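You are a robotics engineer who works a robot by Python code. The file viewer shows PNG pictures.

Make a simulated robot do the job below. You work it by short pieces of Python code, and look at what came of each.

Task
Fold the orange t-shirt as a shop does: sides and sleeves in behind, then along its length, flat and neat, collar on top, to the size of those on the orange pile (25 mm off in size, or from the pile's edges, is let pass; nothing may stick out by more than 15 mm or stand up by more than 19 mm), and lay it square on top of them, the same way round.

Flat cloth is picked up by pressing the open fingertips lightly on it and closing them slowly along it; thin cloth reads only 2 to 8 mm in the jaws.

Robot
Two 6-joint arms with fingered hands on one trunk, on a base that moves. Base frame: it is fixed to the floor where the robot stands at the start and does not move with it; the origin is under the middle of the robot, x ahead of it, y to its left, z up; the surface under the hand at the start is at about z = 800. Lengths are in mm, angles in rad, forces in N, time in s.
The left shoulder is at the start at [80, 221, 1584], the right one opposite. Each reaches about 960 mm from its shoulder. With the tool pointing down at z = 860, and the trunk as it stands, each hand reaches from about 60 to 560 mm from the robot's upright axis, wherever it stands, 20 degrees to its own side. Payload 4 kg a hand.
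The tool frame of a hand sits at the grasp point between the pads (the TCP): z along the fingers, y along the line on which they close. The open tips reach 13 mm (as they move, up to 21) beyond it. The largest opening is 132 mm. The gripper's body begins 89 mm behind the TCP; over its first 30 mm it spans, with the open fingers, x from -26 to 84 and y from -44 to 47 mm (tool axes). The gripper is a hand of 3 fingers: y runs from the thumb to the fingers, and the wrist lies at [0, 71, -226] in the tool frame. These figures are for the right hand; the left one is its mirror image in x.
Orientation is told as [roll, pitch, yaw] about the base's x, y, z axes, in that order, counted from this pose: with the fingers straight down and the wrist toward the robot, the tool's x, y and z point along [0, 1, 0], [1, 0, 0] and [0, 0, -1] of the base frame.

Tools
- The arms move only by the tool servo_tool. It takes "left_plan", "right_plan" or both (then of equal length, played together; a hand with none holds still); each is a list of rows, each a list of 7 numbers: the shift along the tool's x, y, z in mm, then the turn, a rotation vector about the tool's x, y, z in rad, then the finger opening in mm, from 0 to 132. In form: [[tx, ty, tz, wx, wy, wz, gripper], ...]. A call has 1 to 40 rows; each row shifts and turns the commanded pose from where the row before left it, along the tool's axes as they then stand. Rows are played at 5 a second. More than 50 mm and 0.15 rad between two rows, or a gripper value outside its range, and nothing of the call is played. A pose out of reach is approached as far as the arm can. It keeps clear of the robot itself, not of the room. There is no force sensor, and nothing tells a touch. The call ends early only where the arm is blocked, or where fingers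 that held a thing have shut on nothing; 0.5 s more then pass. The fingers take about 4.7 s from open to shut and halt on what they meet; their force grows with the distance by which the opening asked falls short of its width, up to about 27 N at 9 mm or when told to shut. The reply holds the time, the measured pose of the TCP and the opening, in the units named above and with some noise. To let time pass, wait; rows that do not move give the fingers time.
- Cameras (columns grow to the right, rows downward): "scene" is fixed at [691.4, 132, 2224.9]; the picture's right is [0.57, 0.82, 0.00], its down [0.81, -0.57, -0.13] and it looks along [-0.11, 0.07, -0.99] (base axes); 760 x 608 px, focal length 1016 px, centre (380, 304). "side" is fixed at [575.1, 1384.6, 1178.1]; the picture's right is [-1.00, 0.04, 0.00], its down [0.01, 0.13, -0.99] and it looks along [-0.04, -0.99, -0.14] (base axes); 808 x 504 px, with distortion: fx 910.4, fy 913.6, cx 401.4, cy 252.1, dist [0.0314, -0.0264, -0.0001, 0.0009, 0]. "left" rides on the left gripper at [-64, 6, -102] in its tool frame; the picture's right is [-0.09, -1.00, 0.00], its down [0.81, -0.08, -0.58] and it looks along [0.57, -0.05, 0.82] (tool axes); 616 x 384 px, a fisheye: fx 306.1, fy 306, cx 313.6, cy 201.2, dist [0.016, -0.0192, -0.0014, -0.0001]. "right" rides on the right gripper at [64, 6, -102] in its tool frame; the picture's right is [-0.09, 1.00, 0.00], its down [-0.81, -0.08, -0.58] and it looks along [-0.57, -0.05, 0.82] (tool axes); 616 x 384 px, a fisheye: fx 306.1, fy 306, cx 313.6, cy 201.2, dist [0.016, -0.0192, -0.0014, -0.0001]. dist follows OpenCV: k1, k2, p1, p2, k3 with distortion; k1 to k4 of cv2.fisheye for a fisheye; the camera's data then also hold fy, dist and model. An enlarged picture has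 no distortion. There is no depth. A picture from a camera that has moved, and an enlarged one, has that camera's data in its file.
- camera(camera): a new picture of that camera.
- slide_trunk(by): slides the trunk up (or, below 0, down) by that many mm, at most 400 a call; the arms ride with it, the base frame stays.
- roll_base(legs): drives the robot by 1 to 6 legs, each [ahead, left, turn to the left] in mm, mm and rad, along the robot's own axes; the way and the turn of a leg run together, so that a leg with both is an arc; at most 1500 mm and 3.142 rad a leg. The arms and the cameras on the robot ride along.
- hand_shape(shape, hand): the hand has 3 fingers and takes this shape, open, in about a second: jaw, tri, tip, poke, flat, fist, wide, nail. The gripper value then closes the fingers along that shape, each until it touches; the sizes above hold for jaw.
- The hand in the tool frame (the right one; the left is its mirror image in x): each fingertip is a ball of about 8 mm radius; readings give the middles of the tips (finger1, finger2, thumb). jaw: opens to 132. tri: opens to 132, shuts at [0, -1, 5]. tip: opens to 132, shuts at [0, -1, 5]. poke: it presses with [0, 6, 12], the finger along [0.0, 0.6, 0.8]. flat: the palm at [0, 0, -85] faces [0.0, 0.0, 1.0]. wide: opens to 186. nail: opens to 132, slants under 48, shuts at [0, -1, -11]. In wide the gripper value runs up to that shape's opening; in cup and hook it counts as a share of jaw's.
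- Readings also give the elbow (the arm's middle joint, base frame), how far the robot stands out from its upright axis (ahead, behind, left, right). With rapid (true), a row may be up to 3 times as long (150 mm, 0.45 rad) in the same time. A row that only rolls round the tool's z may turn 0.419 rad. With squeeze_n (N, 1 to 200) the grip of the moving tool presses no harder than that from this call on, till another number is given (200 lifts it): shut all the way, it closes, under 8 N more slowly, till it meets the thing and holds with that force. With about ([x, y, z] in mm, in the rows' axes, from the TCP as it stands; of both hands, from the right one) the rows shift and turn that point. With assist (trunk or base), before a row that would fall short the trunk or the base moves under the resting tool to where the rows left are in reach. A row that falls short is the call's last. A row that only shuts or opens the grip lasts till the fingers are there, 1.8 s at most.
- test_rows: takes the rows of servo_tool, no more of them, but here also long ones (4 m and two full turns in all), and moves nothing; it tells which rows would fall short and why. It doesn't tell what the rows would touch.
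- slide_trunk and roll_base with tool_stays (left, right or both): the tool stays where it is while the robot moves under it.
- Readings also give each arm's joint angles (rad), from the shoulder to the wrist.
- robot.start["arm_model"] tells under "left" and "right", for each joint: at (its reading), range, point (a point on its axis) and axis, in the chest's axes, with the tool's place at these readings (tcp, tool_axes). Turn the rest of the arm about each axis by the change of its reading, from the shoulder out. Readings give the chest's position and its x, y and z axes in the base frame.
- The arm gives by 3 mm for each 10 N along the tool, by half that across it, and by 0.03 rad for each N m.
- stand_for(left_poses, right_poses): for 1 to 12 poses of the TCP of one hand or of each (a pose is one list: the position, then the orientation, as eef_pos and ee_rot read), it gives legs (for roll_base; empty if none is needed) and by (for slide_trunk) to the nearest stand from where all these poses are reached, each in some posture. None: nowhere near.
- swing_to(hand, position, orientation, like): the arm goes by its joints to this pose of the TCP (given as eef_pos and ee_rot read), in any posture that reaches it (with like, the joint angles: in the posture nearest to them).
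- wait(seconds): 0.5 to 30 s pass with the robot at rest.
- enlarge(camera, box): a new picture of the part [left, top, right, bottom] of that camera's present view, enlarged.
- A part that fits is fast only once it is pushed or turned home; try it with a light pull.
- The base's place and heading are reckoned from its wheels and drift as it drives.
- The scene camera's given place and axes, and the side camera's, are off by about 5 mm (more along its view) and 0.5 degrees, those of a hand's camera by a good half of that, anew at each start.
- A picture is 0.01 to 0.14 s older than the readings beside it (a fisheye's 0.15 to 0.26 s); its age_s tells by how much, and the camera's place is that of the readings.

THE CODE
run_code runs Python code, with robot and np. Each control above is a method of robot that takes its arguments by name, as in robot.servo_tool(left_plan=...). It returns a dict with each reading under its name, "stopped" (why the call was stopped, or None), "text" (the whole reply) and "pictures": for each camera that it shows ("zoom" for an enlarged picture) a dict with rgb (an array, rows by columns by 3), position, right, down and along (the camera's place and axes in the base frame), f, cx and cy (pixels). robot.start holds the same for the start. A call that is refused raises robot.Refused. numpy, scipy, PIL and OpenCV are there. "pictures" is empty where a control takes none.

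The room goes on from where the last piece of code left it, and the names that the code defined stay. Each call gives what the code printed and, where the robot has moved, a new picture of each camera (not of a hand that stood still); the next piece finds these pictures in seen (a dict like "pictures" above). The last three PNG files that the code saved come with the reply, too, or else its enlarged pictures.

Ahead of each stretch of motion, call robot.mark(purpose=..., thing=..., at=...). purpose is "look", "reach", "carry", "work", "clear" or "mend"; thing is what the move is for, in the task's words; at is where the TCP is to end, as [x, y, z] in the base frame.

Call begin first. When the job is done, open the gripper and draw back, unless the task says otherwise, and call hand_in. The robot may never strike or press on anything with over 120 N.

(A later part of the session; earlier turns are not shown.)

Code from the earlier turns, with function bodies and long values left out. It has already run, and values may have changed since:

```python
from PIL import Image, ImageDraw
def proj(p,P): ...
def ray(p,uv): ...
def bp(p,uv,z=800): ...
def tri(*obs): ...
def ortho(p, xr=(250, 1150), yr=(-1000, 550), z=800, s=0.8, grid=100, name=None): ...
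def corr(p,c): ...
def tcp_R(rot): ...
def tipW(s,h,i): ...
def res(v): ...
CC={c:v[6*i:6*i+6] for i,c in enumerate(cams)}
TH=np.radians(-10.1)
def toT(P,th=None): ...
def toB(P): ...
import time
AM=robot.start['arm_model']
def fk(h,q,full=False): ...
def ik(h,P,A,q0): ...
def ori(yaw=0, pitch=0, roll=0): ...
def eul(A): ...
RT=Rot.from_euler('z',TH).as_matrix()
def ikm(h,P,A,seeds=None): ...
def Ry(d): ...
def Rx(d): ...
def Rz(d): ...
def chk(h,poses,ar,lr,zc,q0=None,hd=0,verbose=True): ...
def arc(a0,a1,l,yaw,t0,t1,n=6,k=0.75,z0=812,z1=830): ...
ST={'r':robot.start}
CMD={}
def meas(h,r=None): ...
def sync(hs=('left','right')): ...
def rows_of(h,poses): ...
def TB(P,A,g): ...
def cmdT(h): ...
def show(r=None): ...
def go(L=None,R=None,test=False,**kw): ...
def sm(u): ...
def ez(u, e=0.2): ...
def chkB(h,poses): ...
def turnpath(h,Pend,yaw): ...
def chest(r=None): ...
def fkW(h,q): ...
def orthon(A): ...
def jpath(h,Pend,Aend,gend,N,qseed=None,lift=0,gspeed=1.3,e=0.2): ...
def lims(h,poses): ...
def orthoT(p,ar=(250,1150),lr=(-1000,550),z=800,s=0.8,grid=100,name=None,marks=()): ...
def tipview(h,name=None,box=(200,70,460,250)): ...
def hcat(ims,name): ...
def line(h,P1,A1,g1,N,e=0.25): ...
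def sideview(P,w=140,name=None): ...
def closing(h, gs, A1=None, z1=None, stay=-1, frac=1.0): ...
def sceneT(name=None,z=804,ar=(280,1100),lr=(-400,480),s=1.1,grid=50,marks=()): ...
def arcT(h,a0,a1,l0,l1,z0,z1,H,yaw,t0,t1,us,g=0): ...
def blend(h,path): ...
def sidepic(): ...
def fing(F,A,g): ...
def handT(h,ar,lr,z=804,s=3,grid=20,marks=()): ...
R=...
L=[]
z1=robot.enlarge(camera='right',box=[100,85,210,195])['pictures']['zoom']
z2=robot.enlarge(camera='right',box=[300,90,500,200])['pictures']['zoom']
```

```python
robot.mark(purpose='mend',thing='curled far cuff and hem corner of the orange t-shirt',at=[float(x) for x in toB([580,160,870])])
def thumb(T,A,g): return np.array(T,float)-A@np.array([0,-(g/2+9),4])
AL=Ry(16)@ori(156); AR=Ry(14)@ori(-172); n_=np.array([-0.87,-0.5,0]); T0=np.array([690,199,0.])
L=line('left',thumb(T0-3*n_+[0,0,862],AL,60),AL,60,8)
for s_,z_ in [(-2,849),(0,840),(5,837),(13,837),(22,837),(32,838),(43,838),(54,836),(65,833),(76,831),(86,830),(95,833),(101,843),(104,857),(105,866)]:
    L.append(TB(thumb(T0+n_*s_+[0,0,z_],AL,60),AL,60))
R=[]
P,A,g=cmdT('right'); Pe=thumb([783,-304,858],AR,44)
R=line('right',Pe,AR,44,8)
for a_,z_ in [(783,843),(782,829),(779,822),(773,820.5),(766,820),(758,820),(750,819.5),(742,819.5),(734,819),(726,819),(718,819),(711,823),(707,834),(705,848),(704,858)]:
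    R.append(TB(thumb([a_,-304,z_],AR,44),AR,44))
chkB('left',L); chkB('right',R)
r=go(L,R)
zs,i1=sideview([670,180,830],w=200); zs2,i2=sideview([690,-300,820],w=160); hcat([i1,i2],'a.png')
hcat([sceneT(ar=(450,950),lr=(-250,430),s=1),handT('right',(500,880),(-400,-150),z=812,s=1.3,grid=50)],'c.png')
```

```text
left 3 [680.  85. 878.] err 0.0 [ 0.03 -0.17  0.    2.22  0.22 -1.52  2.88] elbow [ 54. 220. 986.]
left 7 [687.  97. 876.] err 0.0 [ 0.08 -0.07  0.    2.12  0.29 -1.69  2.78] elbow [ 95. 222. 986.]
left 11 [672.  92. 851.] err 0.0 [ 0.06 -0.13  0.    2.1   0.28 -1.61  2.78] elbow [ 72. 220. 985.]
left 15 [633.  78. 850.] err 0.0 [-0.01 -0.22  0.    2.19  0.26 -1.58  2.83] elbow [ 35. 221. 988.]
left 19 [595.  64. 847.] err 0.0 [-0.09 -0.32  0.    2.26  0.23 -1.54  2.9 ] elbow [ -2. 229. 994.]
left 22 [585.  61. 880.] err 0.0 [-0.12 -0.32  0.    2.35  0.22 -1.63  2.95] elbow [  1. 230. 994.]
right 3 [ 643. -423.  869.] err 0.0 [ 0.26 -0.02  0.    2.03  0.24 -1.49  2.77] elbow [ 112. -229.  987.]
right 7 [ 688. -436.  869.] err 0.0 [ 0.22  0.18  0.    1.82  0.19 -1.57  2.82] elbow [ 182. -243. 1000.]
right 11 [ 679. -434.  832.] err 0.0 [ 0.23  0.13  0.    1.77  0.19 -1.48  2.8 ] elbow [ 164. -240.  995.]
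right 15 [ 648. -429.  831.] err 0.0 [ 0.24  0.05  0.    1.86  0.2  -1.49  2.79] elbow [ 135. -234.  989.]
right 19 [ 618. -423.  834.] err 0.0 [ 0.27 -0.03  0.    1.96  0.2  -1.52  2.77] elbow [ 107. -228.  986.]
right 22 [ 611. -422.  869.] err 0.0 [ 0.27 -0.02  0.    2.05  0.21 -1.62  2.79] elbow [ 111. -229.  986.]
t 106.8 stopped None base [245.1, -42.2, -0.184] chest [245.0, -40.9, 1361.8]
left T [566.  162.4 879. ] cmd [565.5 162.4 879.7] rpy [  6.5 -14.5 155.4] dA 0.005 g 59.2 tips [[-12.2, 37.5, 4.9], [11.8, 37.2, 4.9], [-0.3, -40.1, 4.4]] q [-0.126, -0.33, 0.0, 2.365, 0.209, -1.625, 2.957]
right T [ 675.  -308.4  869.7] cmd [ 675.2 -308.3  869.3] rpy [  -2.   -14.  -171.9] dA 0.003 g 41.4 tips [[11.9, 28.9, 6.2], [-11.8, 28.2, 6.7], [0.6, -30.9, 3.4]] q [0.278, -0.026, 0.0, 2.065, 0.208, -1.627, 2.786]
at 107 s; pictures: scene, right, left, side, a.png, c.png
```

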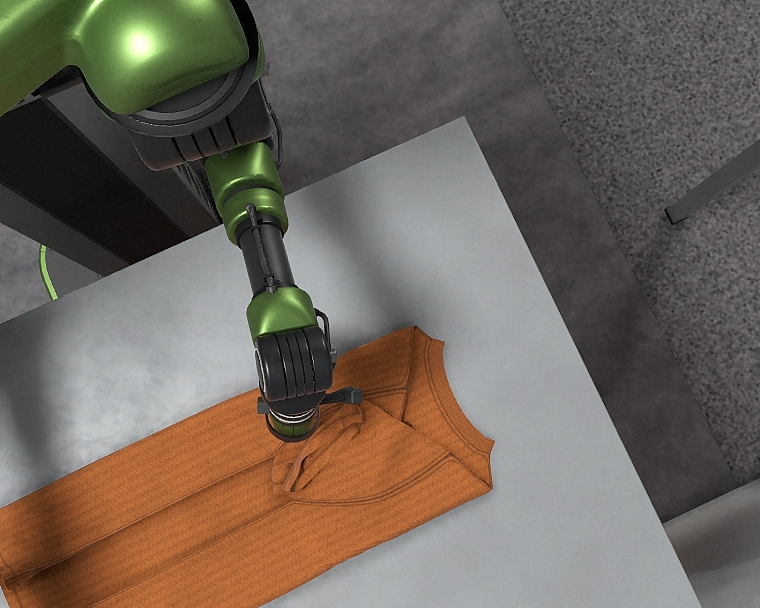

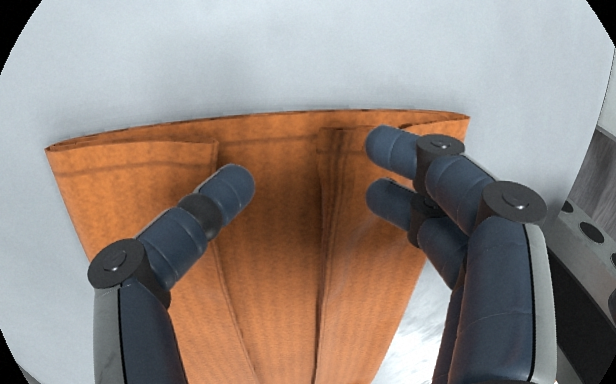

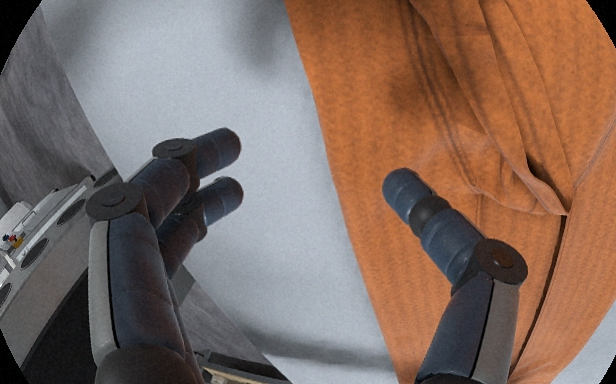

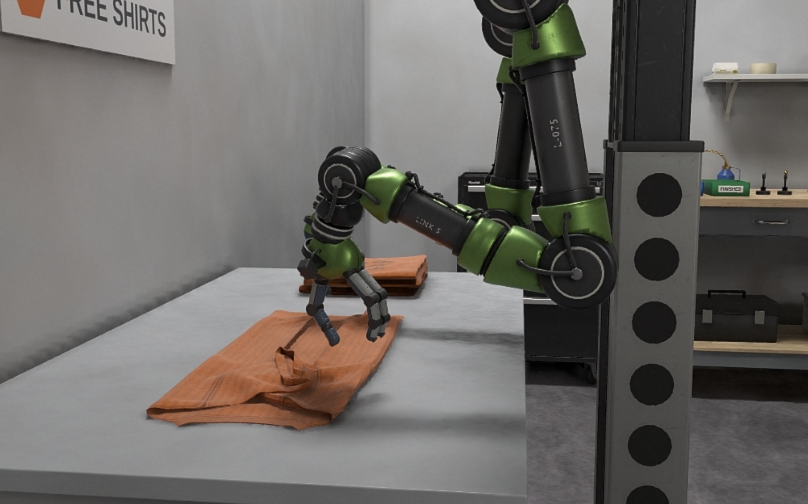

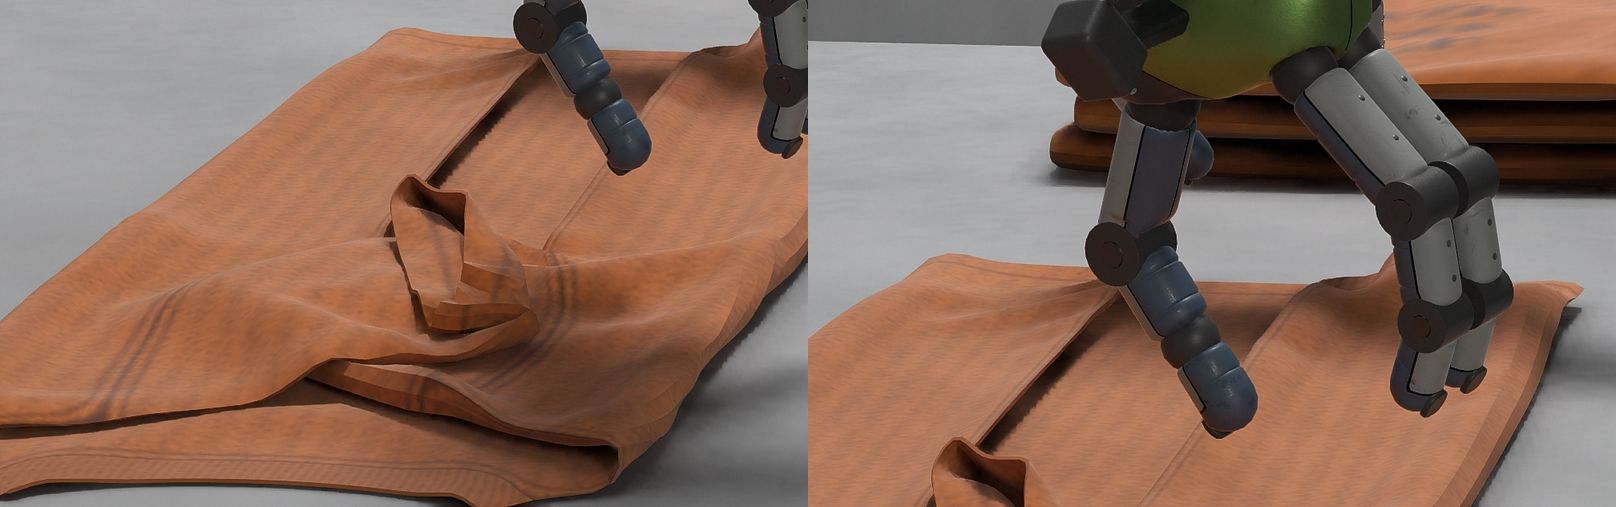

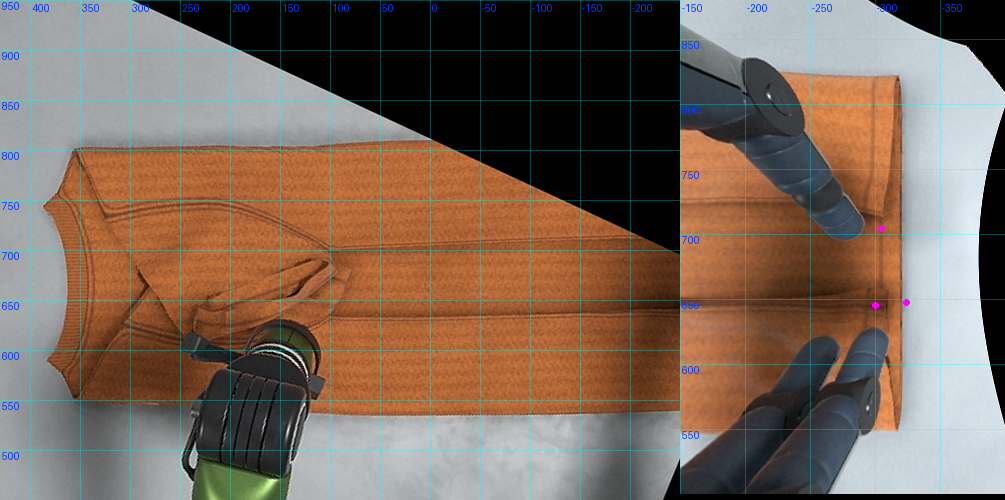

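```python
z=corr(robot.enlarge(camera='scene',box=[268,400,395,520])['pictures']['zoom'],CC['scene'])
orthoT(z,(590,740),(70,270),z=830,s=5,grid=20,name='a.png')
zs,i1=sideview([665,170,835],w=134)
d_=ImageDraw.Draw(i1)
for (a_,l_) in [(685,110),(660,190),(645,228),(690,200)]:
    for z_ in (810,820,830,840,850):
        u=proj(zs,toB(np.array([a_,l_,z_],float))); d_.ellipse([u[0]-2,u[1]-2,u[0]+2,u[1]+2],fill=(0,255,255)); d_.text((u[0]+4,u[1]-5),str(z_),fill=(0,255,255))
i1.save('b.png')
```

```text
at 107 s; pictures: a.png, b.png
```

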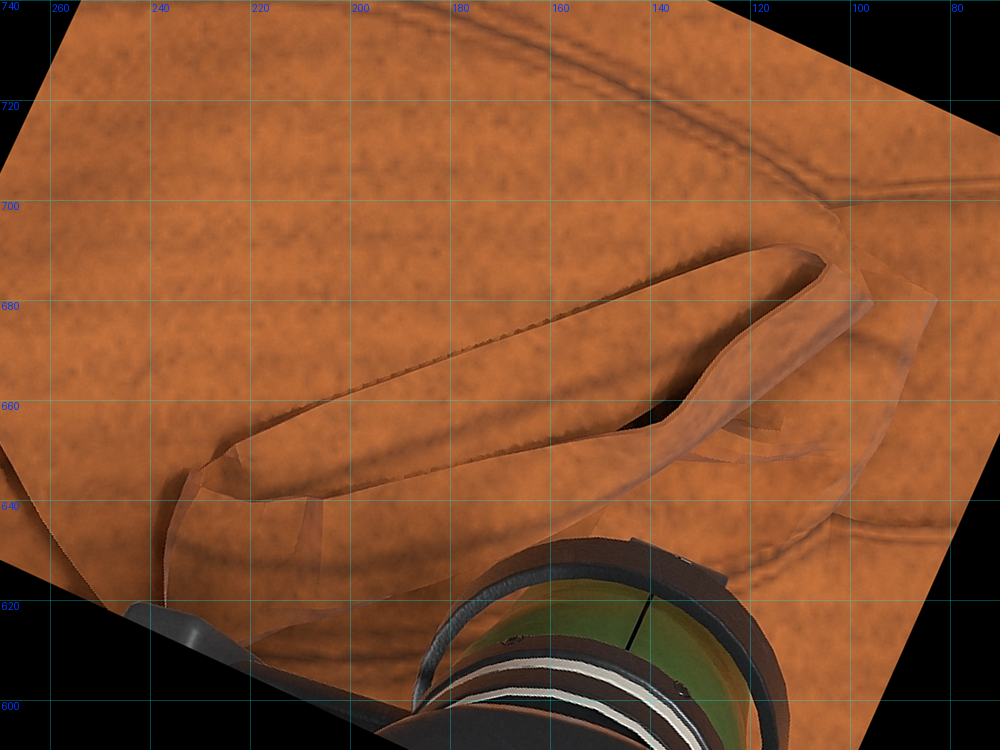

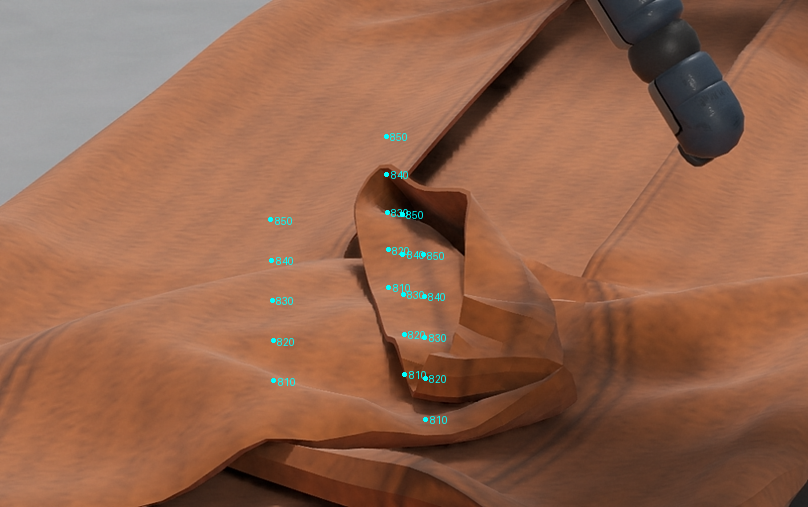

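```python
robot.mark(purpose='mend',thing='turned-back far cuff of the orange t-shirt',at=[float(x) for x in toB([555,230,870])])
AL=Ry(10)@ori(146)
from scipy.interpolate import CubicSpline
def spline(pts,n,e=0.1):
    pts=np.array(pts,float); s_=np.r_[0,np.cumsum(np.linalg.norm(np.diff(pts,axis=0),axis=1))]; cs=CubicSpline(s_,pts,bc_type='natural')
    return [cs(s_[-1]*float(ez(i/n,e))) for i in range(1,n+1)]
L=line('left',thumb([712,124,868],AL,60),AL,60,8)
pts=[(712,124,868),(714,124,845),(710,122,828),(698,116,825),(685,113,824),(672,117,824),(661,129,825),(651,146,825),(642,164,825),(634,181,824),(626,197,823),(617,211,822),(604,220,822),(590,223,823),(580,224,832),(577,224,858)]
L+=[TB(thumb(p,AL,60),AL,60) for p in spline(pts,24)]
chkB('left',L); print(lims('left',L))
r=go(L,None)
zs,i1=sideview([660,180,830],w=200,name='a.png')
z1=robot.enlarge(camera='left',box=[260,60,560,340])['pictures']['zoom']; Image.fromarray(z1['rgb']).save('b.png')
```

```text
left 3 [641.  42. 879.] err 0.0 [-0.11 -0.18  0.    2.24  0.27 -1.62  2.86] elbow [ 50. 224. 987.]
left 7 [696.  24. 878.] err 0.0 [-0.1  -0.06  0.    2.1   0.32 -1.58  2.77] elbow [ 98. 219. 986.]
left 11 [697.  23. 843.] err 0.0 [-0.1  -0.08  0.    2.03  0.32 -1.48  2.74] elbow [ 88. 220. 985.]
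left 15 [655.  25. 834.] err 0.0 [-0.13 -0.2   0.    2.11  0.31 -1.44  2.76] elbow [ 45. 226. 987.]
left 19 [636.  69. 835.] err 0.0 [-0.   -0.28  0.    2.18  0.37 -1.47  2.64] elbow [ 15. 221. 991.]
left 23 [623. 115. 832.] err 0.0 [ 0.17 -0.33  0.    2.21  0.43 -1.52  2.48] elbow [ -3. 206. 995.]
left 27 [588. 144. 836.] err 0.0 [ 0.3  -0.43  0.    2.29  0.48 -1.56  2.36] elbow [ -33.  185. 1005.]
left 31 [581. 146. 868.] err 0.0 [ 0.32 -0.42  0.    2.38  0.48 -1.65  2.39] elbow [ -33.  184. 1005.]
(np.float64(19.4), np.float64(0.034), 'zmin', np.float64(831.0))
t 112.8 stopped None base [245.1, -42.2, -0.184] chest [244.9, -40.9, 1361.8]
left T [563.  244.5 832.2] cmd [545.9 245.8 867.6] rpy [  5.8  -8.  145.7] dA 0.006 g 59.6 tips [[-12.2, 37.5, 4.9], [11.8, 37.2, 4.9], [-0.3, -40.1, 4.4]] q [0.295, -0.414, 0.0, 2.274, 0.476, -1.545, 2.367]
right T [ 675.2 -308.4  869.4] cmd [ 675.2 -308.3  869.3] rpy [  -2.   -14.  -171.9] dA 0.003 g 41.4 tips [[11.9, 28.9, 6.2], [-11.8, 28.2, 6.7], [0.6, -30.9, 3.4]] q [0.276, -0.024, 0.0, 2.063, 0.208, -1.627, 2.786]
at 113 s; pictures: scene, left, side, a.png, b.png
```

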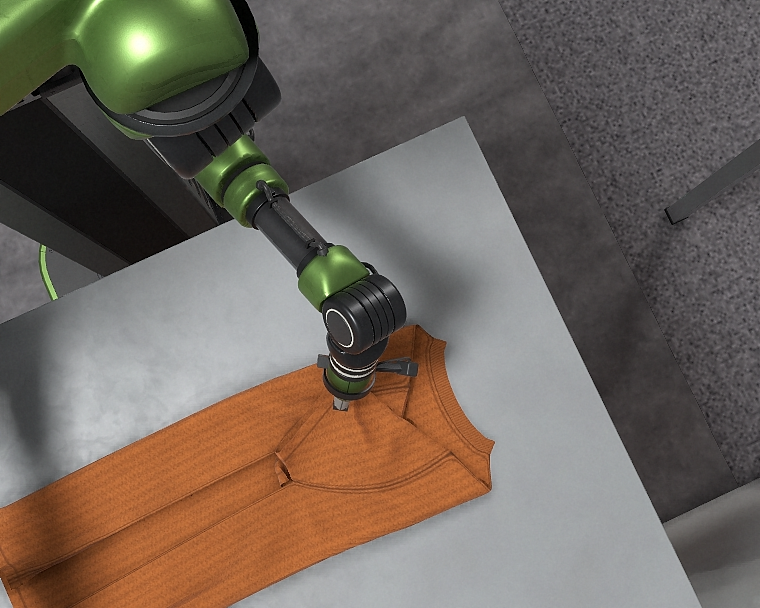

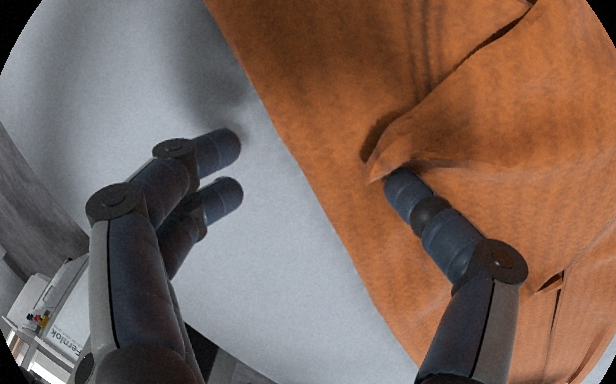

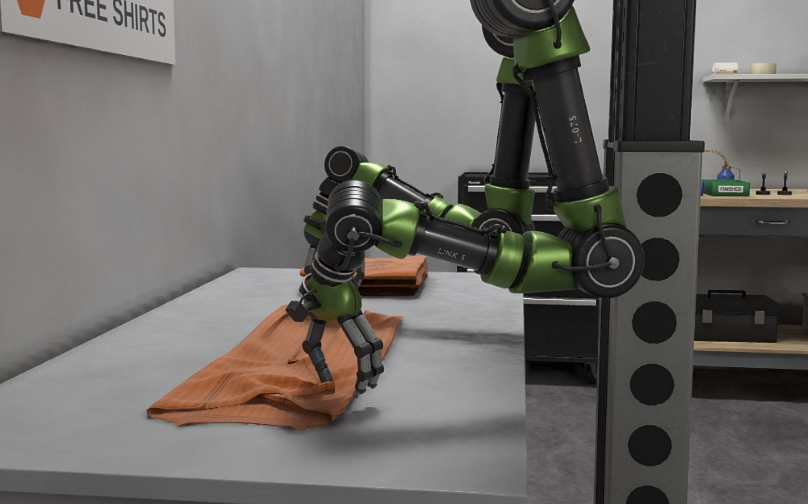

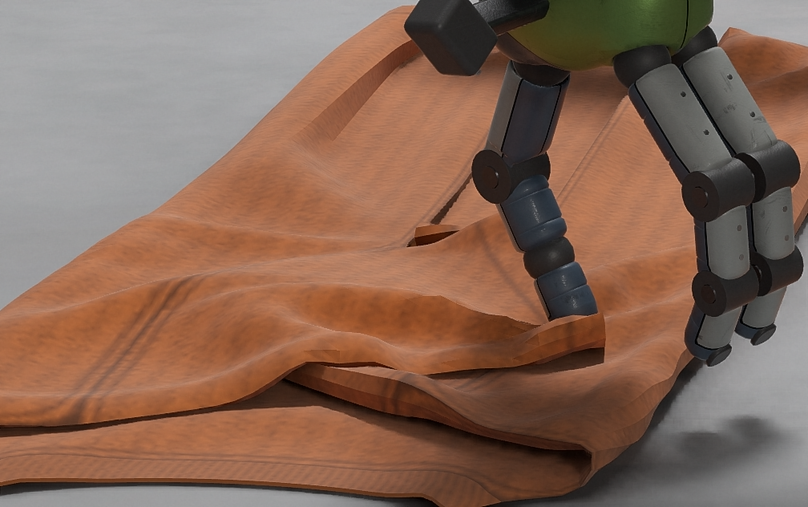

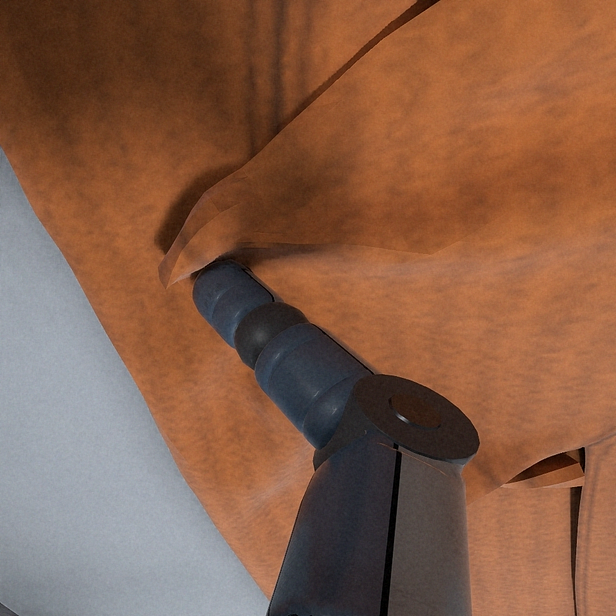

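```python
sync()
robot.mark(purpose='clear',thing='far sleeve of the orange t-shirt',at=[float(x) for x in toB([590,225,900])])
P,A,g=cmdT('left')
L=[TB(P+dd,A,60) for dd in ([-1,-2,5],[-1,-5,15],[2,-8,30],[8,-12,46],[16,-16,60],[22,-18,68])]
r=go(L,None)
zs,i1=sideview([670,130,830],w=280,name='a.png')
hcat([sceneT(ar=(450,950),lr=(-250,430),s=1.2),handT('right',(450,950),(-400,100),z=810,s=1.2,grid=50)],'c.png')
```

```text
t 114.5 stopped None base [245.1, -42.2, -0.184] chest [245.2, -40.9, 1361.8]
left T [584.7 226.4 899.8] cmd [585.  226.5 900.2] rpy [  5.7  -8.1 145.8] dA 0.002 g 59.6 tips [[-12.2, 37.5, 4.9], [11.8, 37.2, 4.9], [-0.3, -40.1, 4.4]] q [0.194, -0.302, 0.0, 2.402, 0.447, -1.719, 2.555]
right T [ 675.2 -308.3  869.6] cmd [ 675.2 -308.4  869.4] rpy [  -2.   -14.  -171.9] dA 0.000 g 41.4 tips [[11.9, 28.9, 6.2], [-11.8, 28.2, 6.7], [0.6, -30.9, 3.4]] q [0.278, -0.026, 0.0, 2.063, 0.208, -1.627, 2.786]
at 114 s; pictures: scene, left, side, a.png, c.png
```

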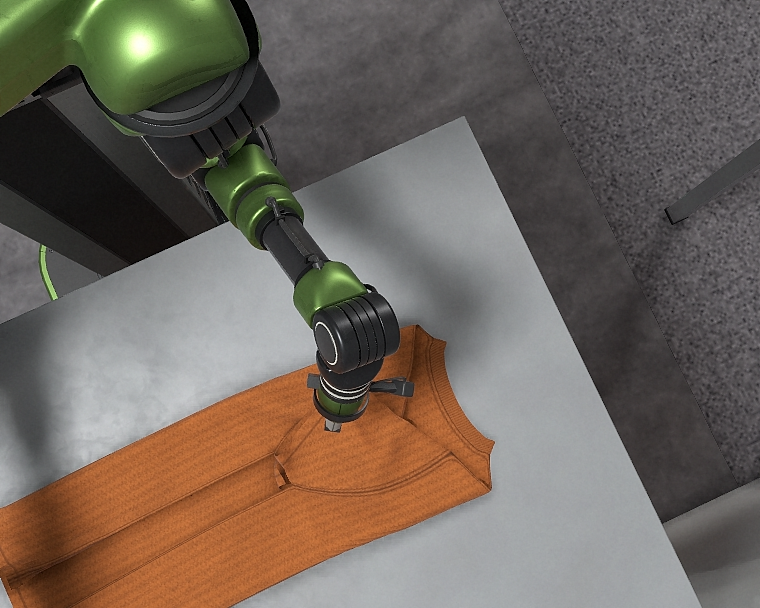

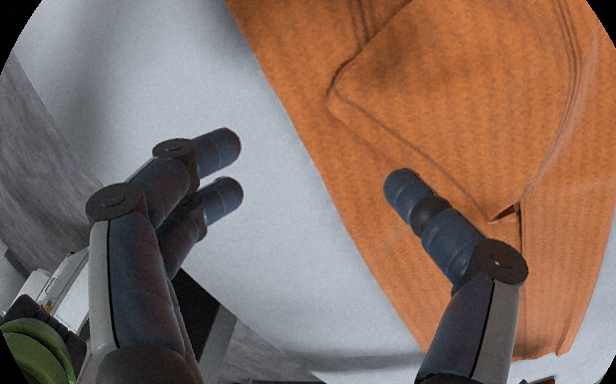

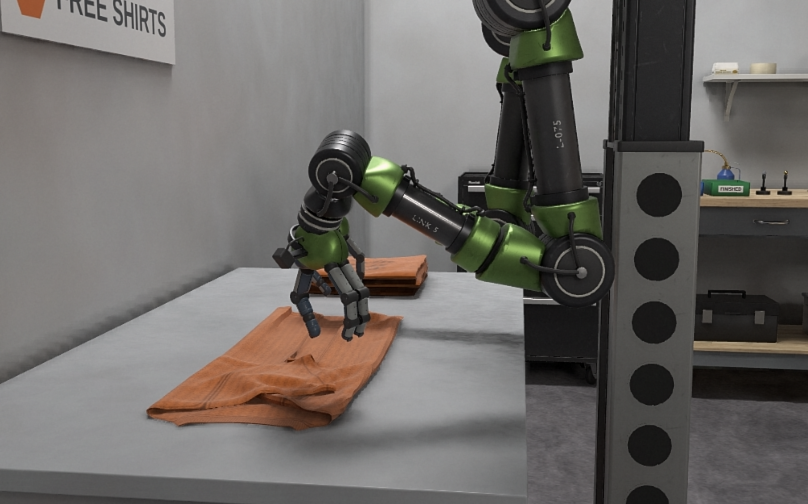

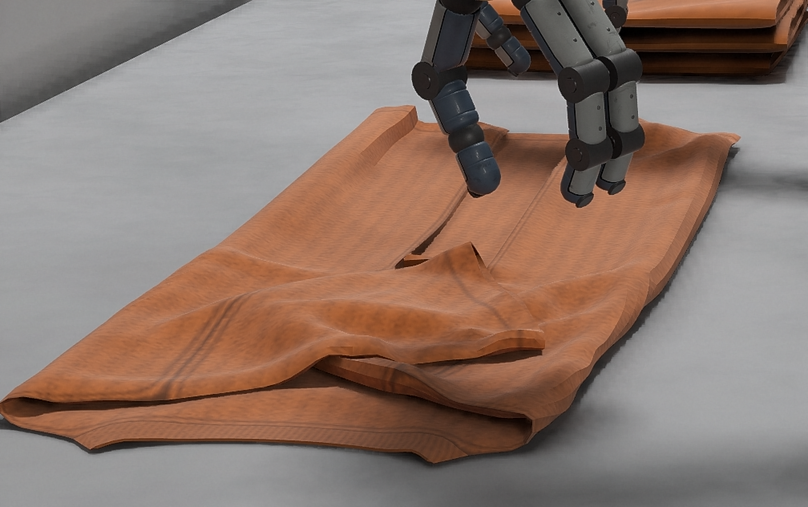

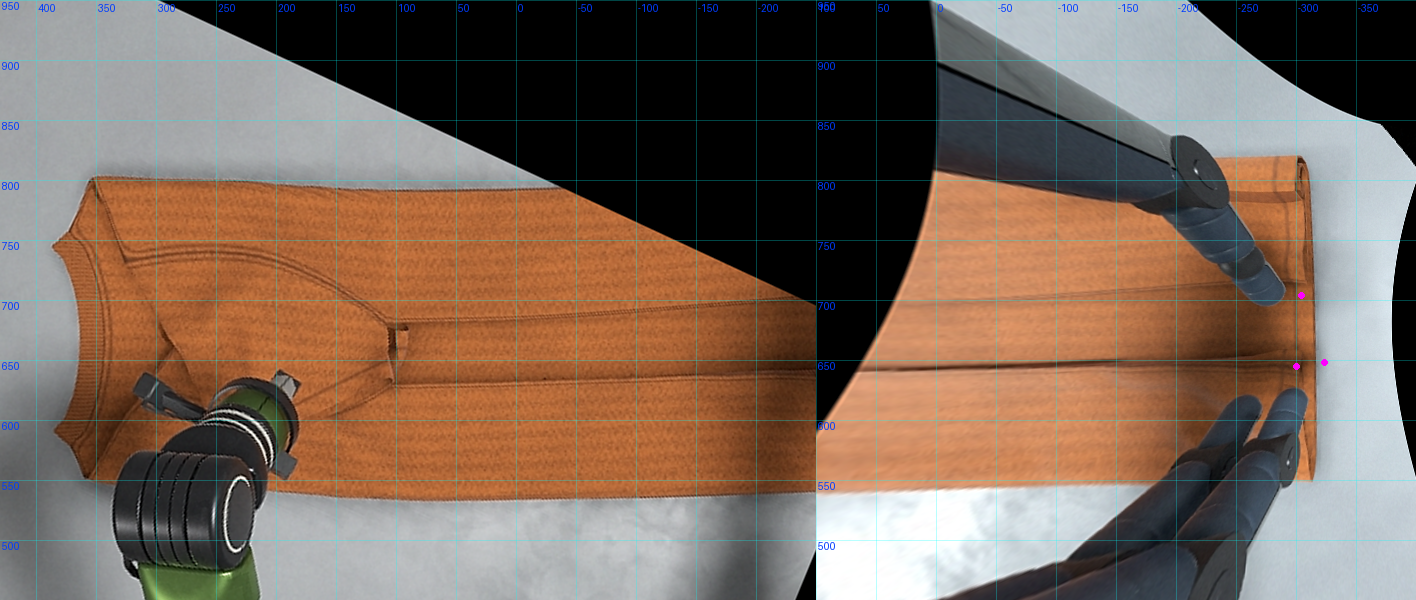

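```python
def rod(k,t):
    K=np.array([[0,-k[2],k[1]],[k[2],0,-k[0]],[-k[1],k[0],0]]); return np.eye(3)+np.sin(t)*K+(1-np.cos(t))*(K@K)
MM={h:dict(p=np.array(AM[h]['point']),ax=np.array([np.array(a)/max(np.linalg.norm(a),1e-9) for a in AM[h]['axis']]),at=np.array(AM[h]['at']),tcp=np.array(AM[h]['tcp']),A=orthon(np.array(AM[h]['tool_axes']).T),rg=np.array(AM[h]['range'])) for h in AM}
def fkj(h,q):
    m=MM[h]; R=np.eye(3); t=np.zeros(3); pts=np.zeros((7,3)); axs=np.zeros((7,3))
    for i in range(7):
        p=m['p'][i]; pts[i]=R@p+t; axs[i]=R@m['ax'][i]
        if i==2: continue
        Ri=rod(m['ax'][i],q[i]-m['at'][i]); t=R@(p-Ri@p)+t; R=R@Ri
    return R@m['tcp']+t,R@m['A'],pts,axs
def rv(M):
    v=np.array([M[2,1]-M[1,2],M[0,2]-M[2,0],M[1,0]-M[0,1]])/2; s_=np.linalg.norm(v); c=(np.trace(M)-1)/2
    return v if s_<1e-9 else v/s_*np.arctan2(s_,c)
def ikf(h,P,A,q0,it=40):
    q=np.array(q0,float); rg=MM[h]['rg']
    for k in range(it):
        p,a,pts,axs=fkj(h,q); e=np.r_[P-p,250*rv(A@a.T)]; n=np.linalg.norm(e)
        if n<0.2: break
        J=np.vstack([np.cross(axs,p-pts).T,250*axs.T]); dq=J.T@np.linalg.solve(J@J.T+100*np.eye(6),e)
        dq*=min(1,0.5/np.abs(dq).max()); q=q+dq; q[3]=max(q[3],0.05); q[2]=0
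    lim=min(min(q[i]-rg[i,0],rg[i,1]-q[i]) for i in (0,1,4,5,6)); lim=min(lim,rg[3,1]-q[3],q[3]-0.25)
    return q,n,lim,pts,p,a
def segd(a,b,c,d):
    s_=np.linspace(0,1,9)[:,None]; X=a+(b-a)*s_; Y=c+(d-c)*s_
    return np.linalg.norm(X[:,None]-Y[None],axis=2).min()
def segs(o):
    q,n,lim,pts,p,a=o; return [(pts[1],pts[3]),(pts[3],pts[5]),(pts[5],p-100*a[:,2])]
def coldist(el):
    x=el[0]+5; return np.hypot(max(x+50,0),max(abs(el[1])-130,0))
def seed(h,P,A):
    W=P+A@np.array([0,71,-226]); sg=1 if h=='left' else -1; S=np.array([75,221*sg,0]); d=W-S
    az=np.arctan2(d[1],d[0]); D=min(np.linalg.norm(d),715); q4=np.pi-np.arccos(np.clip((377**2+344**2-D*D)/(2*377*344),-1,1))
    q2=np.arctan2(np.hypot(d[0],d[1]),-d[2])-np.arccos(np.clip((377**2+D*D-344**2)/(2*377*D),-1,1))
    y=A[:,1]; ry=(np.arctan2(y[1],y[0])-az+np.pi)%(2*np.pi)-np.pi
    return [az*sg,q2,0,q4,0.6*np.sin(ry)*sg,-1.2,ry*sg*0.9]
def both(PL,AL,PR,AR,ar,lr,hd,T,qs=None):
    o={}
    for h,P,A in(('left',PL,AL),('right',PR,AR)):
        Pc=Rz(-hd)@(np.array(P,float)-[ar,lr,0])-[3,0,T]; Ac=Rz(-hd)@A
        o[h]=ikf(h,Pc,Ac,seed(h,Pc,Ac) if qs is None else qs[h])
    dd=min(segd(*s1,*s2) for s1 in segs(o['left']) for s2 in segs(o['right']))
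    cd=min(coldist(o[h][3][3]) for h in o)
    sc_=min(o['left'][2]/0.1,o['right'][2]/0.1,(dd-150)/25,(cd-62)/15)
    if max(o['left'][1],o['right'][1])>1: sc_=-9
    return sc_,dd,cd,o
def H(yaw,tilt=0,fw=0): return Ry(-fw)@Rx(-tilt)@ori(yaw)   # tilt>0: hand leans to +l, tips point to -l; fw>0: tips point away
print(H(90,30)[:,2].round(2))
t0=time.time()
for hd,ar in[(0,248),(-25,235),(-45,215)]:
  for yr in(-90,90):
    for nm,z_,tl,Ts in[('grasp',815,0,(1380,1470)),('apex',1090,20,(1470,1580)),('apex45',1090,45,(1470,1580)),('end',835,38,(1380,1470))]:
      for T in Ts:
        ok=[l for l in range(-650,101,50) if both([790,l,z_],H(90,tl),[575,l,z_],H(yr,tl),ar,0,hd,T)[0]>0]
        print(hd,yr,nm,T,ok)
print(time.time()-t0)
```

```text
[ 0.   -0.5  -0.87]
0 -90 grasp 1380 [-250, -200, -150, -100, -50, 0, 50]
0 -90 grasp 1470 [-150, -100, -50, 0, 50, 100]
0 -90 apex 1470 []
0 -90 apex 1580 [-200, -150, -100, -50, 0]
0 -90 apex45 1470 []
0 -90 apex45 1580 [-350, -300, -250, -200]
0 -90 end 1380 [-300, -250, -200, -150, -100, -50]
0 -90 end 1470 [-200, -150, -100]
0 90 grasp 1380 []
0 90 grasp 1470 []
0 90 apex 1470 [-400]
0 90 apex 1580 []
0 90 apex45 1470 [-450]
0 90 apex45 1580 []
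0 90 end 1380 []
0 90 end 1470 []
-25 -90 grasp 1380 [-300, -250, -200, -150, -100, -50, 0]
-25 -90 grasp 1470 [-300, -250, -200, -150, -100, -50, 0, 50]
-25 -90 apex 1470 []
-25 -90 apex 1580 [-200, -150, -100, -50]
-25 -90 apex45 1470 []
-25 -90 apex45 1580 [-500, -450, -400, -350, -300, -250, -200, -150, -100]
-25 -90 end 1380 [-450, -400, -350, -300, -250, -200, -150, -100]
-25 -90 end 1470 [-350, -300, -250, -200, -150]
-25 90 grasp 1380 [-400, -350, -300]
-25 90 grasp 1470 [-300, -250]
-25 90 apex 1470 [-550, -500, -450, -400, -350]
-25 90 apex 1580 [-500, -450, -400]
-25 90 apex45 1470 [-550, -500, -450]
-25 90 apex45 1580 [-500, -450]
-25 90 end 1380 [-450, -400]
-25 90 end 1470 [-350, -300]
-45 -90 grasp 1380 [-450, -400, -350, -300, -250, -200, -150, -100, -50]
-45 -90 grasp 1470 [-400, -350, -300, -250, -200, -150, -100, -50, 0]
-45 -90 apex 1470 []
-45 -90 apex 1580 [-300, -250, -200, -150]
-45 -90 apex45 1470 [-650]
-45 -90 apex45 1580 [-600, -550, -500, -450, -400, -350, -300, -250, -200]
-45 -90 end 1380 [-550, -500, -450, -400, -350, -300, -250, -200, -150]
-45 -90 end 1470 [-450, -400, -350, -300, -250, -200]
-45 90 grasp 1380 [-450, -400, -350]
-45 90 grasp 1470 [-400, -350, -300]
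-45 90 apex 1470 [-600, -550, -500, -450, -400, -350]
-45 90 apex 1580 [-550, -500, -450, -400]
-45 90 apex45 1470 [-650, -600, -550, -500, -450]
-45 90 apex45 1580 [-600, -550, -500]
-45 90 end 1380 [-550, -500, -450]
-45 90 end 1470 [-450, -400]
2.8976826667785645
at 114 s; pictures: none, as the robot has not moved
```

```python
def rng(ok): return (ok[0],ok[-1],len(ok)==(ok[-1]-ok[0])//50+1) if ok else None
def feas(l,z_,hd,ar,T,tls,fws,aL=790,aR=575):
    for tl in tls:
        for fw in fws:
            if both([aL,l,z_],H(90,tl),[aR,l,z_],H(-90,tl,fw),ar,0,hd,T)[0]>0.3: return (tl,fw)
t0=time.time()
for hd,ar in[(-30,225),(-45,200),(-60,175)]:
  for T in(1400,1450,1500):
    s_=f'{hd} {T} '
    for nm,z_,tls,fws in[('grasp',815,[0],[0]),('h150',955,[0,20,40],[0,20]),('h200',1005,[0,20,40],[0,20]),('h250',1055,[0,20,40],[0,20]),('end30',835,[30],[0]),('end42',835,[42],[0])]:
        ok=[l for l in range(-700,101,50) if feas(l,z_,hd,ar,T,tls,fws)]
        s_+=f'{nm}{rng(ok)} '
    print(s_)
print('hang')
for hd,ar in[(-30,225),(-45,200),(-60,175)]:
    for z_ in(1200,1240):
        print(hd,z_,[(l,feas(l,z_,hd,ar,1585,[0,20,40,55],[0,15,30],aL=795,aR=575)) for l in range(-700,-99,100)])
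print(time.time()-t0)
```

```text
-30 1400 grasp(-350, -50, True) h150(-550, -100, True) h200(-550, -100, True) h250(-150, -100, True) end30(-450, -100, True) end42(-450, -150, True) 
-30 1450 grasp(-350, 0, True) h150(-500, -50, True) h200(-550, -100, True) h250(-550, -100, True) end30(-400, -100, True) end42(-400, -200, True) 
-30 1500 grasp(-300, 50, True) h150(-450, -50, True) h200(-500, -50, True) h250(-550, -100, True) end30(-350, -100, True) end42(-300, -200, True) 
-45 1400 grasp(-450, -100, True) h150(-600, -150, True) h200(-650, -150, True) h250(-650, -150, False) end30(-500, -150, True) end42(-500, -200, True) 
-45 1450 grasp(-400, -50, True) h150(-550, -100, True) h200(-600, -150, True) h250(-650, -150, True) end30(-450, -150, True) end42(-450, -250, True) 
-45 1500 grasp(-350, 0, True) h150(-500, -100, True) h200(-550, -100, True) h250(-600, -150, True) end30(-400, -150, True) end42(-350, -250, True) 
-60 1400 grasp(-350, -150, True) h150(-650, -200, True) h200(-700, -200, True) h250(-700, -200, True) end30(-500, -200, True) end42(-550, -250, True) 
-60 1450 grasp(-300, -100, True) h150(-600, -200, True) h200(-650, -200, True) h250(-700, -200, True) end30(-450, -200, True) end42(-500, -300, True) 
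-60 1500 grasp(-150, -100, True) h150(-550, -150, True) h200(-600, -200, True) h250(-650, -200, True) end30(-350, -200, True) end42(-350, -300, True) 
hang
-30 1200 [(-700, None), (-600, None), (-500, (40, 30)), (-400, (20, 30)), (-300, (0, 30)), (-200, (0, 30)), (-100, (0, 15))]
-30 1240 [(-700, None), (-600, (40, 30)), (-500, (40, 30)), (-400, (40, 30)), (-300, (20, 30)), (-200, (0, 30)), (-100, (0, 15))]
-45 1200 [(-700, None), (-600, (20, 30)), (-500, (20, 30)), (-400, (20, 30)), (-300, (0, 30)), (-200, (0, 15)), (-100, None)]
-45 1240 [(-700, None), (-600, (40, 30)), (-500, (40, 30)), (-400, (20, 30)), (-300, (0, 30)), (-200, (0, 30)), (-100, (20, 30))]
-60 1200 [(-700, (40, 0)), (-600, (0, 15)), (-500, (0, 30)), (-400, (0, 30)), (-300, (0, 30)), (-200, (0, 15)), (-100, None)]
-60 1240 [(-700, (40, 0)), (-600, (0, 30)), (-500, (20, 30)), (-400, (0, 30)), (-300, (0, 30)), (-200, (0, 30)), (-100, None)]
10.103439092636108
at 114 s; pictures: none, as the robot has not moved
```

```python
def baseT(r=None):
    x,y,hd=(r or ST['r'])['robot x, y, heading']; p=toT(np.array([x,y,0.])); return p[0],p[1],np.degrees(hd-TH)
def leg_to(a,l,hd):
    a0,l0,h0=baseT(); th=np.radians(hd-h0); d=(Rz(-h0)@np.array([a-a0,l-l0,0]))[:2]
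    if abs(th)>1e-3:
        V=np.array([[np.sin(th),-(1-np.cos(th))],[1-np.cos(th),np.sin(th)]])/th; d=np.linalg.solve(V,d)
    return [float(d[0]),float(d[1]),float(th)]
for T in(1460,1480):
  for nm,z_,tls,fws in[('grasp',815,[0],[0]),('h250',1055,[0,20,40],[0,15,30]),('h300',1105,[0,20,40],[0,15,30]),('end35',835,[35],[0])]:
    print(T,nm,[(l,feas(l,z_,-45,200,T,tls,fws)) for l in range(-675,-124,50) if feas(l,z_,-45,200,T,tls,fws)])
print(baseT(),leg_to(203,70,-45))
robot.mark(purpose='reach',thing='hem of the orange t-shirt',at=[float(x) for x in toB([790,-285,815])])
r=robot.slide_trunk(by=105); ST['r']=r; sync()
r=robot.roll_base(legs=[leg_to(203,70,-45)]); ST['r']=r; sync(); show(); print(baseT())
```

```text
1460 grasp [(-375, (0, 0)), (-325, (0, 0)), (-275, (0, 0)), (-225, (0, 0)), (-175, (0, 0)), (-125, (0, 0))]
1460 h250 [(-625, (40, 0)), (-575, (20, 30)), (-525, (20, 30)), (-475, (20, 30)), (-425, (20, 30)), (-375, (0, 30)), (-325, (0, 30)), (-275, (0, 30)), (-225, (0, 15)), (-175, (0, 15)), (-125, (0, 15))]
1460 h300 [(-625, (20, 30)), (-575, (20, 30)), (-525, (20, 30)), (-475, (20, 30)), (-425, (20, 30)), (-375, (20, 30)), (-325, (20, 30)), (-275, (0, 30)), (-225, (0, 30)), (-175, (0, 30)), (-125, (0, 15))]
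1460 end35 [(-425, (35, 0)), (-375, (35, 0)), (-325, (35, 0)), (-275, (35, 0)), (-225, (35, 0)), (-175, (35, 0))]
1480 grasp [(-375, (0, 0)), (-325, (0, 0)), (-275, (0, 0)), (-225, (0, 0)), (-175, (0, 0)), (-125, (0, 0))]
1480 h250 [(-625, (40, 0)), (-575, (20, 30)), (-525, (20, 30)), (-475, (20, 30)), (-425, (0, 30)), (-375, (0, 30)), (-325, (0, 30)), (-275, (0, 15)), (-225, (0, 15)), (-175, (0, 15)), (-125, (0, 15))]
1480 h300 [(-625, (20, 30)), (-575, (20, 30)), (-525, (20, 30)), (-475, (20, 30)), (-425, (20, 30)), (-375, (20, 30)), (-325, (0, 30)), (-275, (0, 30)), (-225, (0, 30)), (-175, (0, 15)), (-125, (0, 15))]
1480 end35 [(-425, (35, 0)), (-375, (35, 0)), (-325, (35, 0)), (-275, (35, 0)), (-225, (35, 0)), (-175, (35, 0))]
(np.float64(248.70220525281627), np.float64(1.4363503702248153), np.float64(-0.4424234304071473)) [-70.3986613580652, 46.75984818232514, -0.7776764178488756]
t 119.0 stopped None base [212.3, 39.7, -0.967] chest [210.9, 35.8, 1466.8]
left T [ 597.2   -6.3 1004.6] cmd [ 597.2   -6.3 1004.6] rpy [  5.8  -8.1 100.9] dA 0.000 g 59.6 tips [[-12.2, 37.5, 4.9], [11.8, 37.2, 4.9], [-0.3, -40.1, 4.4]] q [0.194, -0.302, 0.0, 2.402, 0.447, -1.719, 2.555]
right T [ 284.6 -448.7  974.1] cmd [ 284.6 -448.7  974.1] rpy [ -2.  -14.  143.3] dA 0.000 g 41.4 tips [[11.9, 28.9, 6.2], [-11.8, 28.2, 6.7], [0.6, -30.9, 3.4]] q [0.278, -0.026, 0.0, 2.063, 0.208, -1.627, 2.786]
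(np.float64(202.04796608272102), np.float64(76.315132194314), np.float64(-45.3050187891506))
at 119 s; pictures: scene, right, left, side
```

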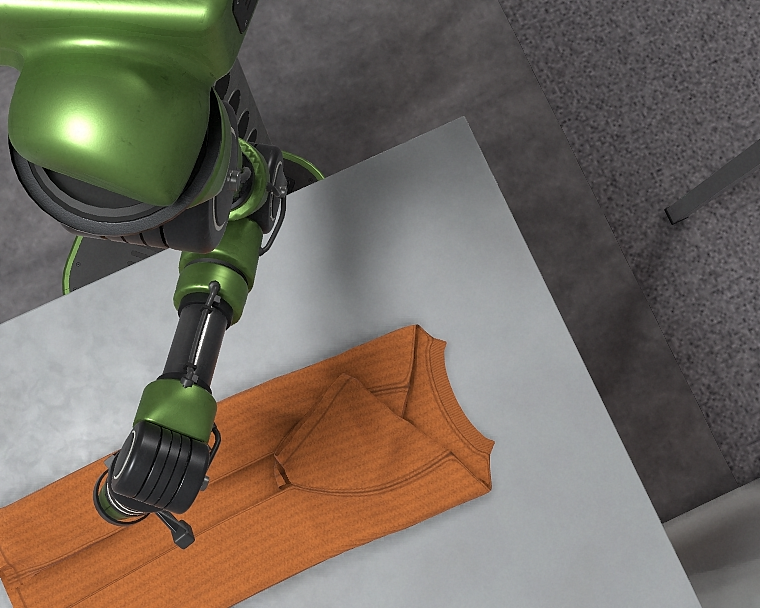

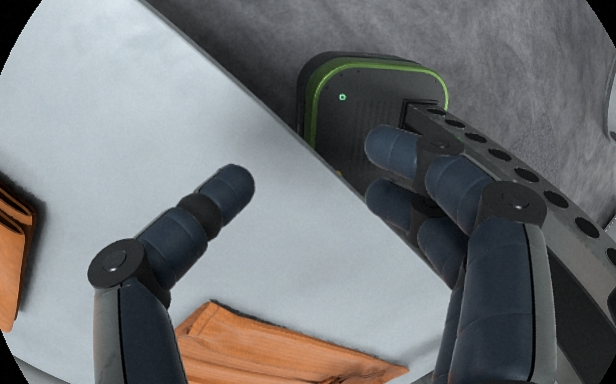

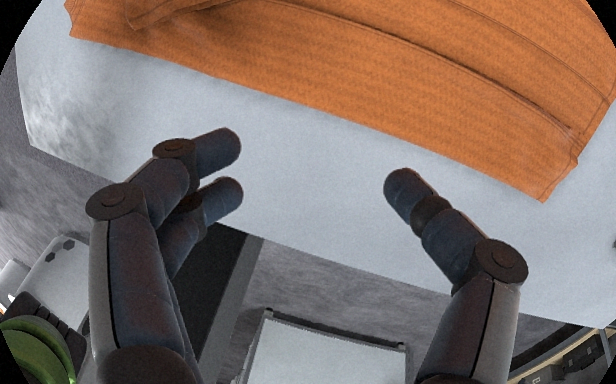

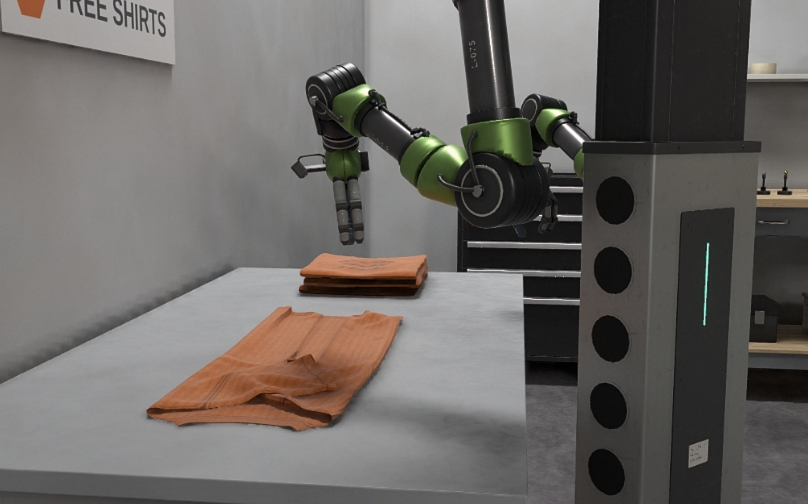

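```python
orthoT(seen['left'],(250,850),(-450,450),z=808,s=1.2,grid=50,name='a.png')
def chk2(L,R,every=4):
    ar,lr,hd=baseT(); T=ST['r']['chest position'][2]; qs={h:np.array(ST['r'][h+'_joint angles']) for h in('left','right')}; worst=9
    n=len(L if L is not None else R)
    for i in range(n):
        pl=L[i] if L is not None else CMD['left']; pr=R[i] if R is not None else CMD['right']
        sc_,dd,cd,o=both(toT(pl[0]),RT.T@pl[1],toT(pr[0]),RT.T@pr[1],ar,lr,hd,T,qs); qs={h:o[h][0] for h in o}; worst=min(worst,sc_)
        if i%every==every-1 or i==n-1 or sc_<0: print(i,'sc %.1f dd %.0f cd %.0f'%(sc_,dd,cd),toT(pl[0]).round(),qs['left'].round(2),toT(pr[0]).round(),qs['right'].round(2))
    print('worst',round(worst,2),[lims(h,p) for h,p in(('left',L),('right',R)) if p is not None])
C,CA=chest()
Pr,Ar,_=TB([578,-283,872],H(-90),0)
R=jpath('right',Pr,Ar,38,22,seed('right',CA.T@(Pr-C),CA.T@Ar),lift=25,e=0.2)
L=line('left',[790,-283,872],H(90),38,22)
chk2(L,R); go(L,R,test=True)
```

```text
right goal q [-0.37  0.42  0.    1.14  0.65 -1.83  1.23] err 0.0
3 sc 2.6 dd 442 cd 116 [614. -31. 993.] [ 0.15 -0.24  0.    2.31  0.44 -1.67  2.56] [ 309. -448.  967.] [ 0.22  0.03  0.    1.97  0.26 -1.67  2.62]
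7 sc 2.6 dd 432 cd 165 [659. -94. 962.] [ 0.08 -0.08  0.    2.07  0.43 -1.55  2.53] [ 371. -440.  952.] [ 0.07  0.14  0.    1.8   0.36 -1.75  2.29]
11 sc 2.0 dd 340 cd 220 [ 705. -161.  930.] [ 0.04  0.08  0.    1.78  0.45 -1.4   2.46] [ 443. -413.  929.] [-0.08  0.23  0.    1.61  0.46 -1.8   1.94]
15 sc 1.8 dd 254 cd 282 [ 752. -228.  898.] [ 0.01  0.27  0.    1.44  0.48 -1.23  2.35] [ 517. -360.  900.] [-0.22  0.32  0.    1.39  0.56 -1.83  1.59]
19 sc 1.7 dd 213 cd 302 [ 786. -277.  875.] [-0.01  0.43  0.    1.12  0.53 -1.08  2.24] [ 572. -294.  875.] [-0.35  0.4   0.    1.18  0.64 -1.83  1.27]
21 sc 1.7 dd 212 cd 304 [ 790. -283.  872.] [-0.01  0.46  0.    1.08  0.54 -1.06  2.22] [ 578. -283.  872.] [-0.36  0.41  0.    1.15  0.65 -1.83  1.23]
worst 1.73 [(np.float64(22.0), np.float64(0.016), 'zmin', np.float64(872.0)), (np.float64(26.3), np.float64(0.131), 'zmin', np.float64(872.0))]
every row is in reach
left fingertips at the last pose, as now bent (base frame): [[746.0, -381.0, 868.0], [722.0, -378.0, 868.0], [721.0, -455.0, 869.0]]
right fingertips at the last pose, as now bent (base frame): [[525.0, -410.0, 867.0], [502.0, -406.0, 867.0], [524.0, -349.0, 869.0]]
at 119 s; pictures: scene, side, a.png
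```

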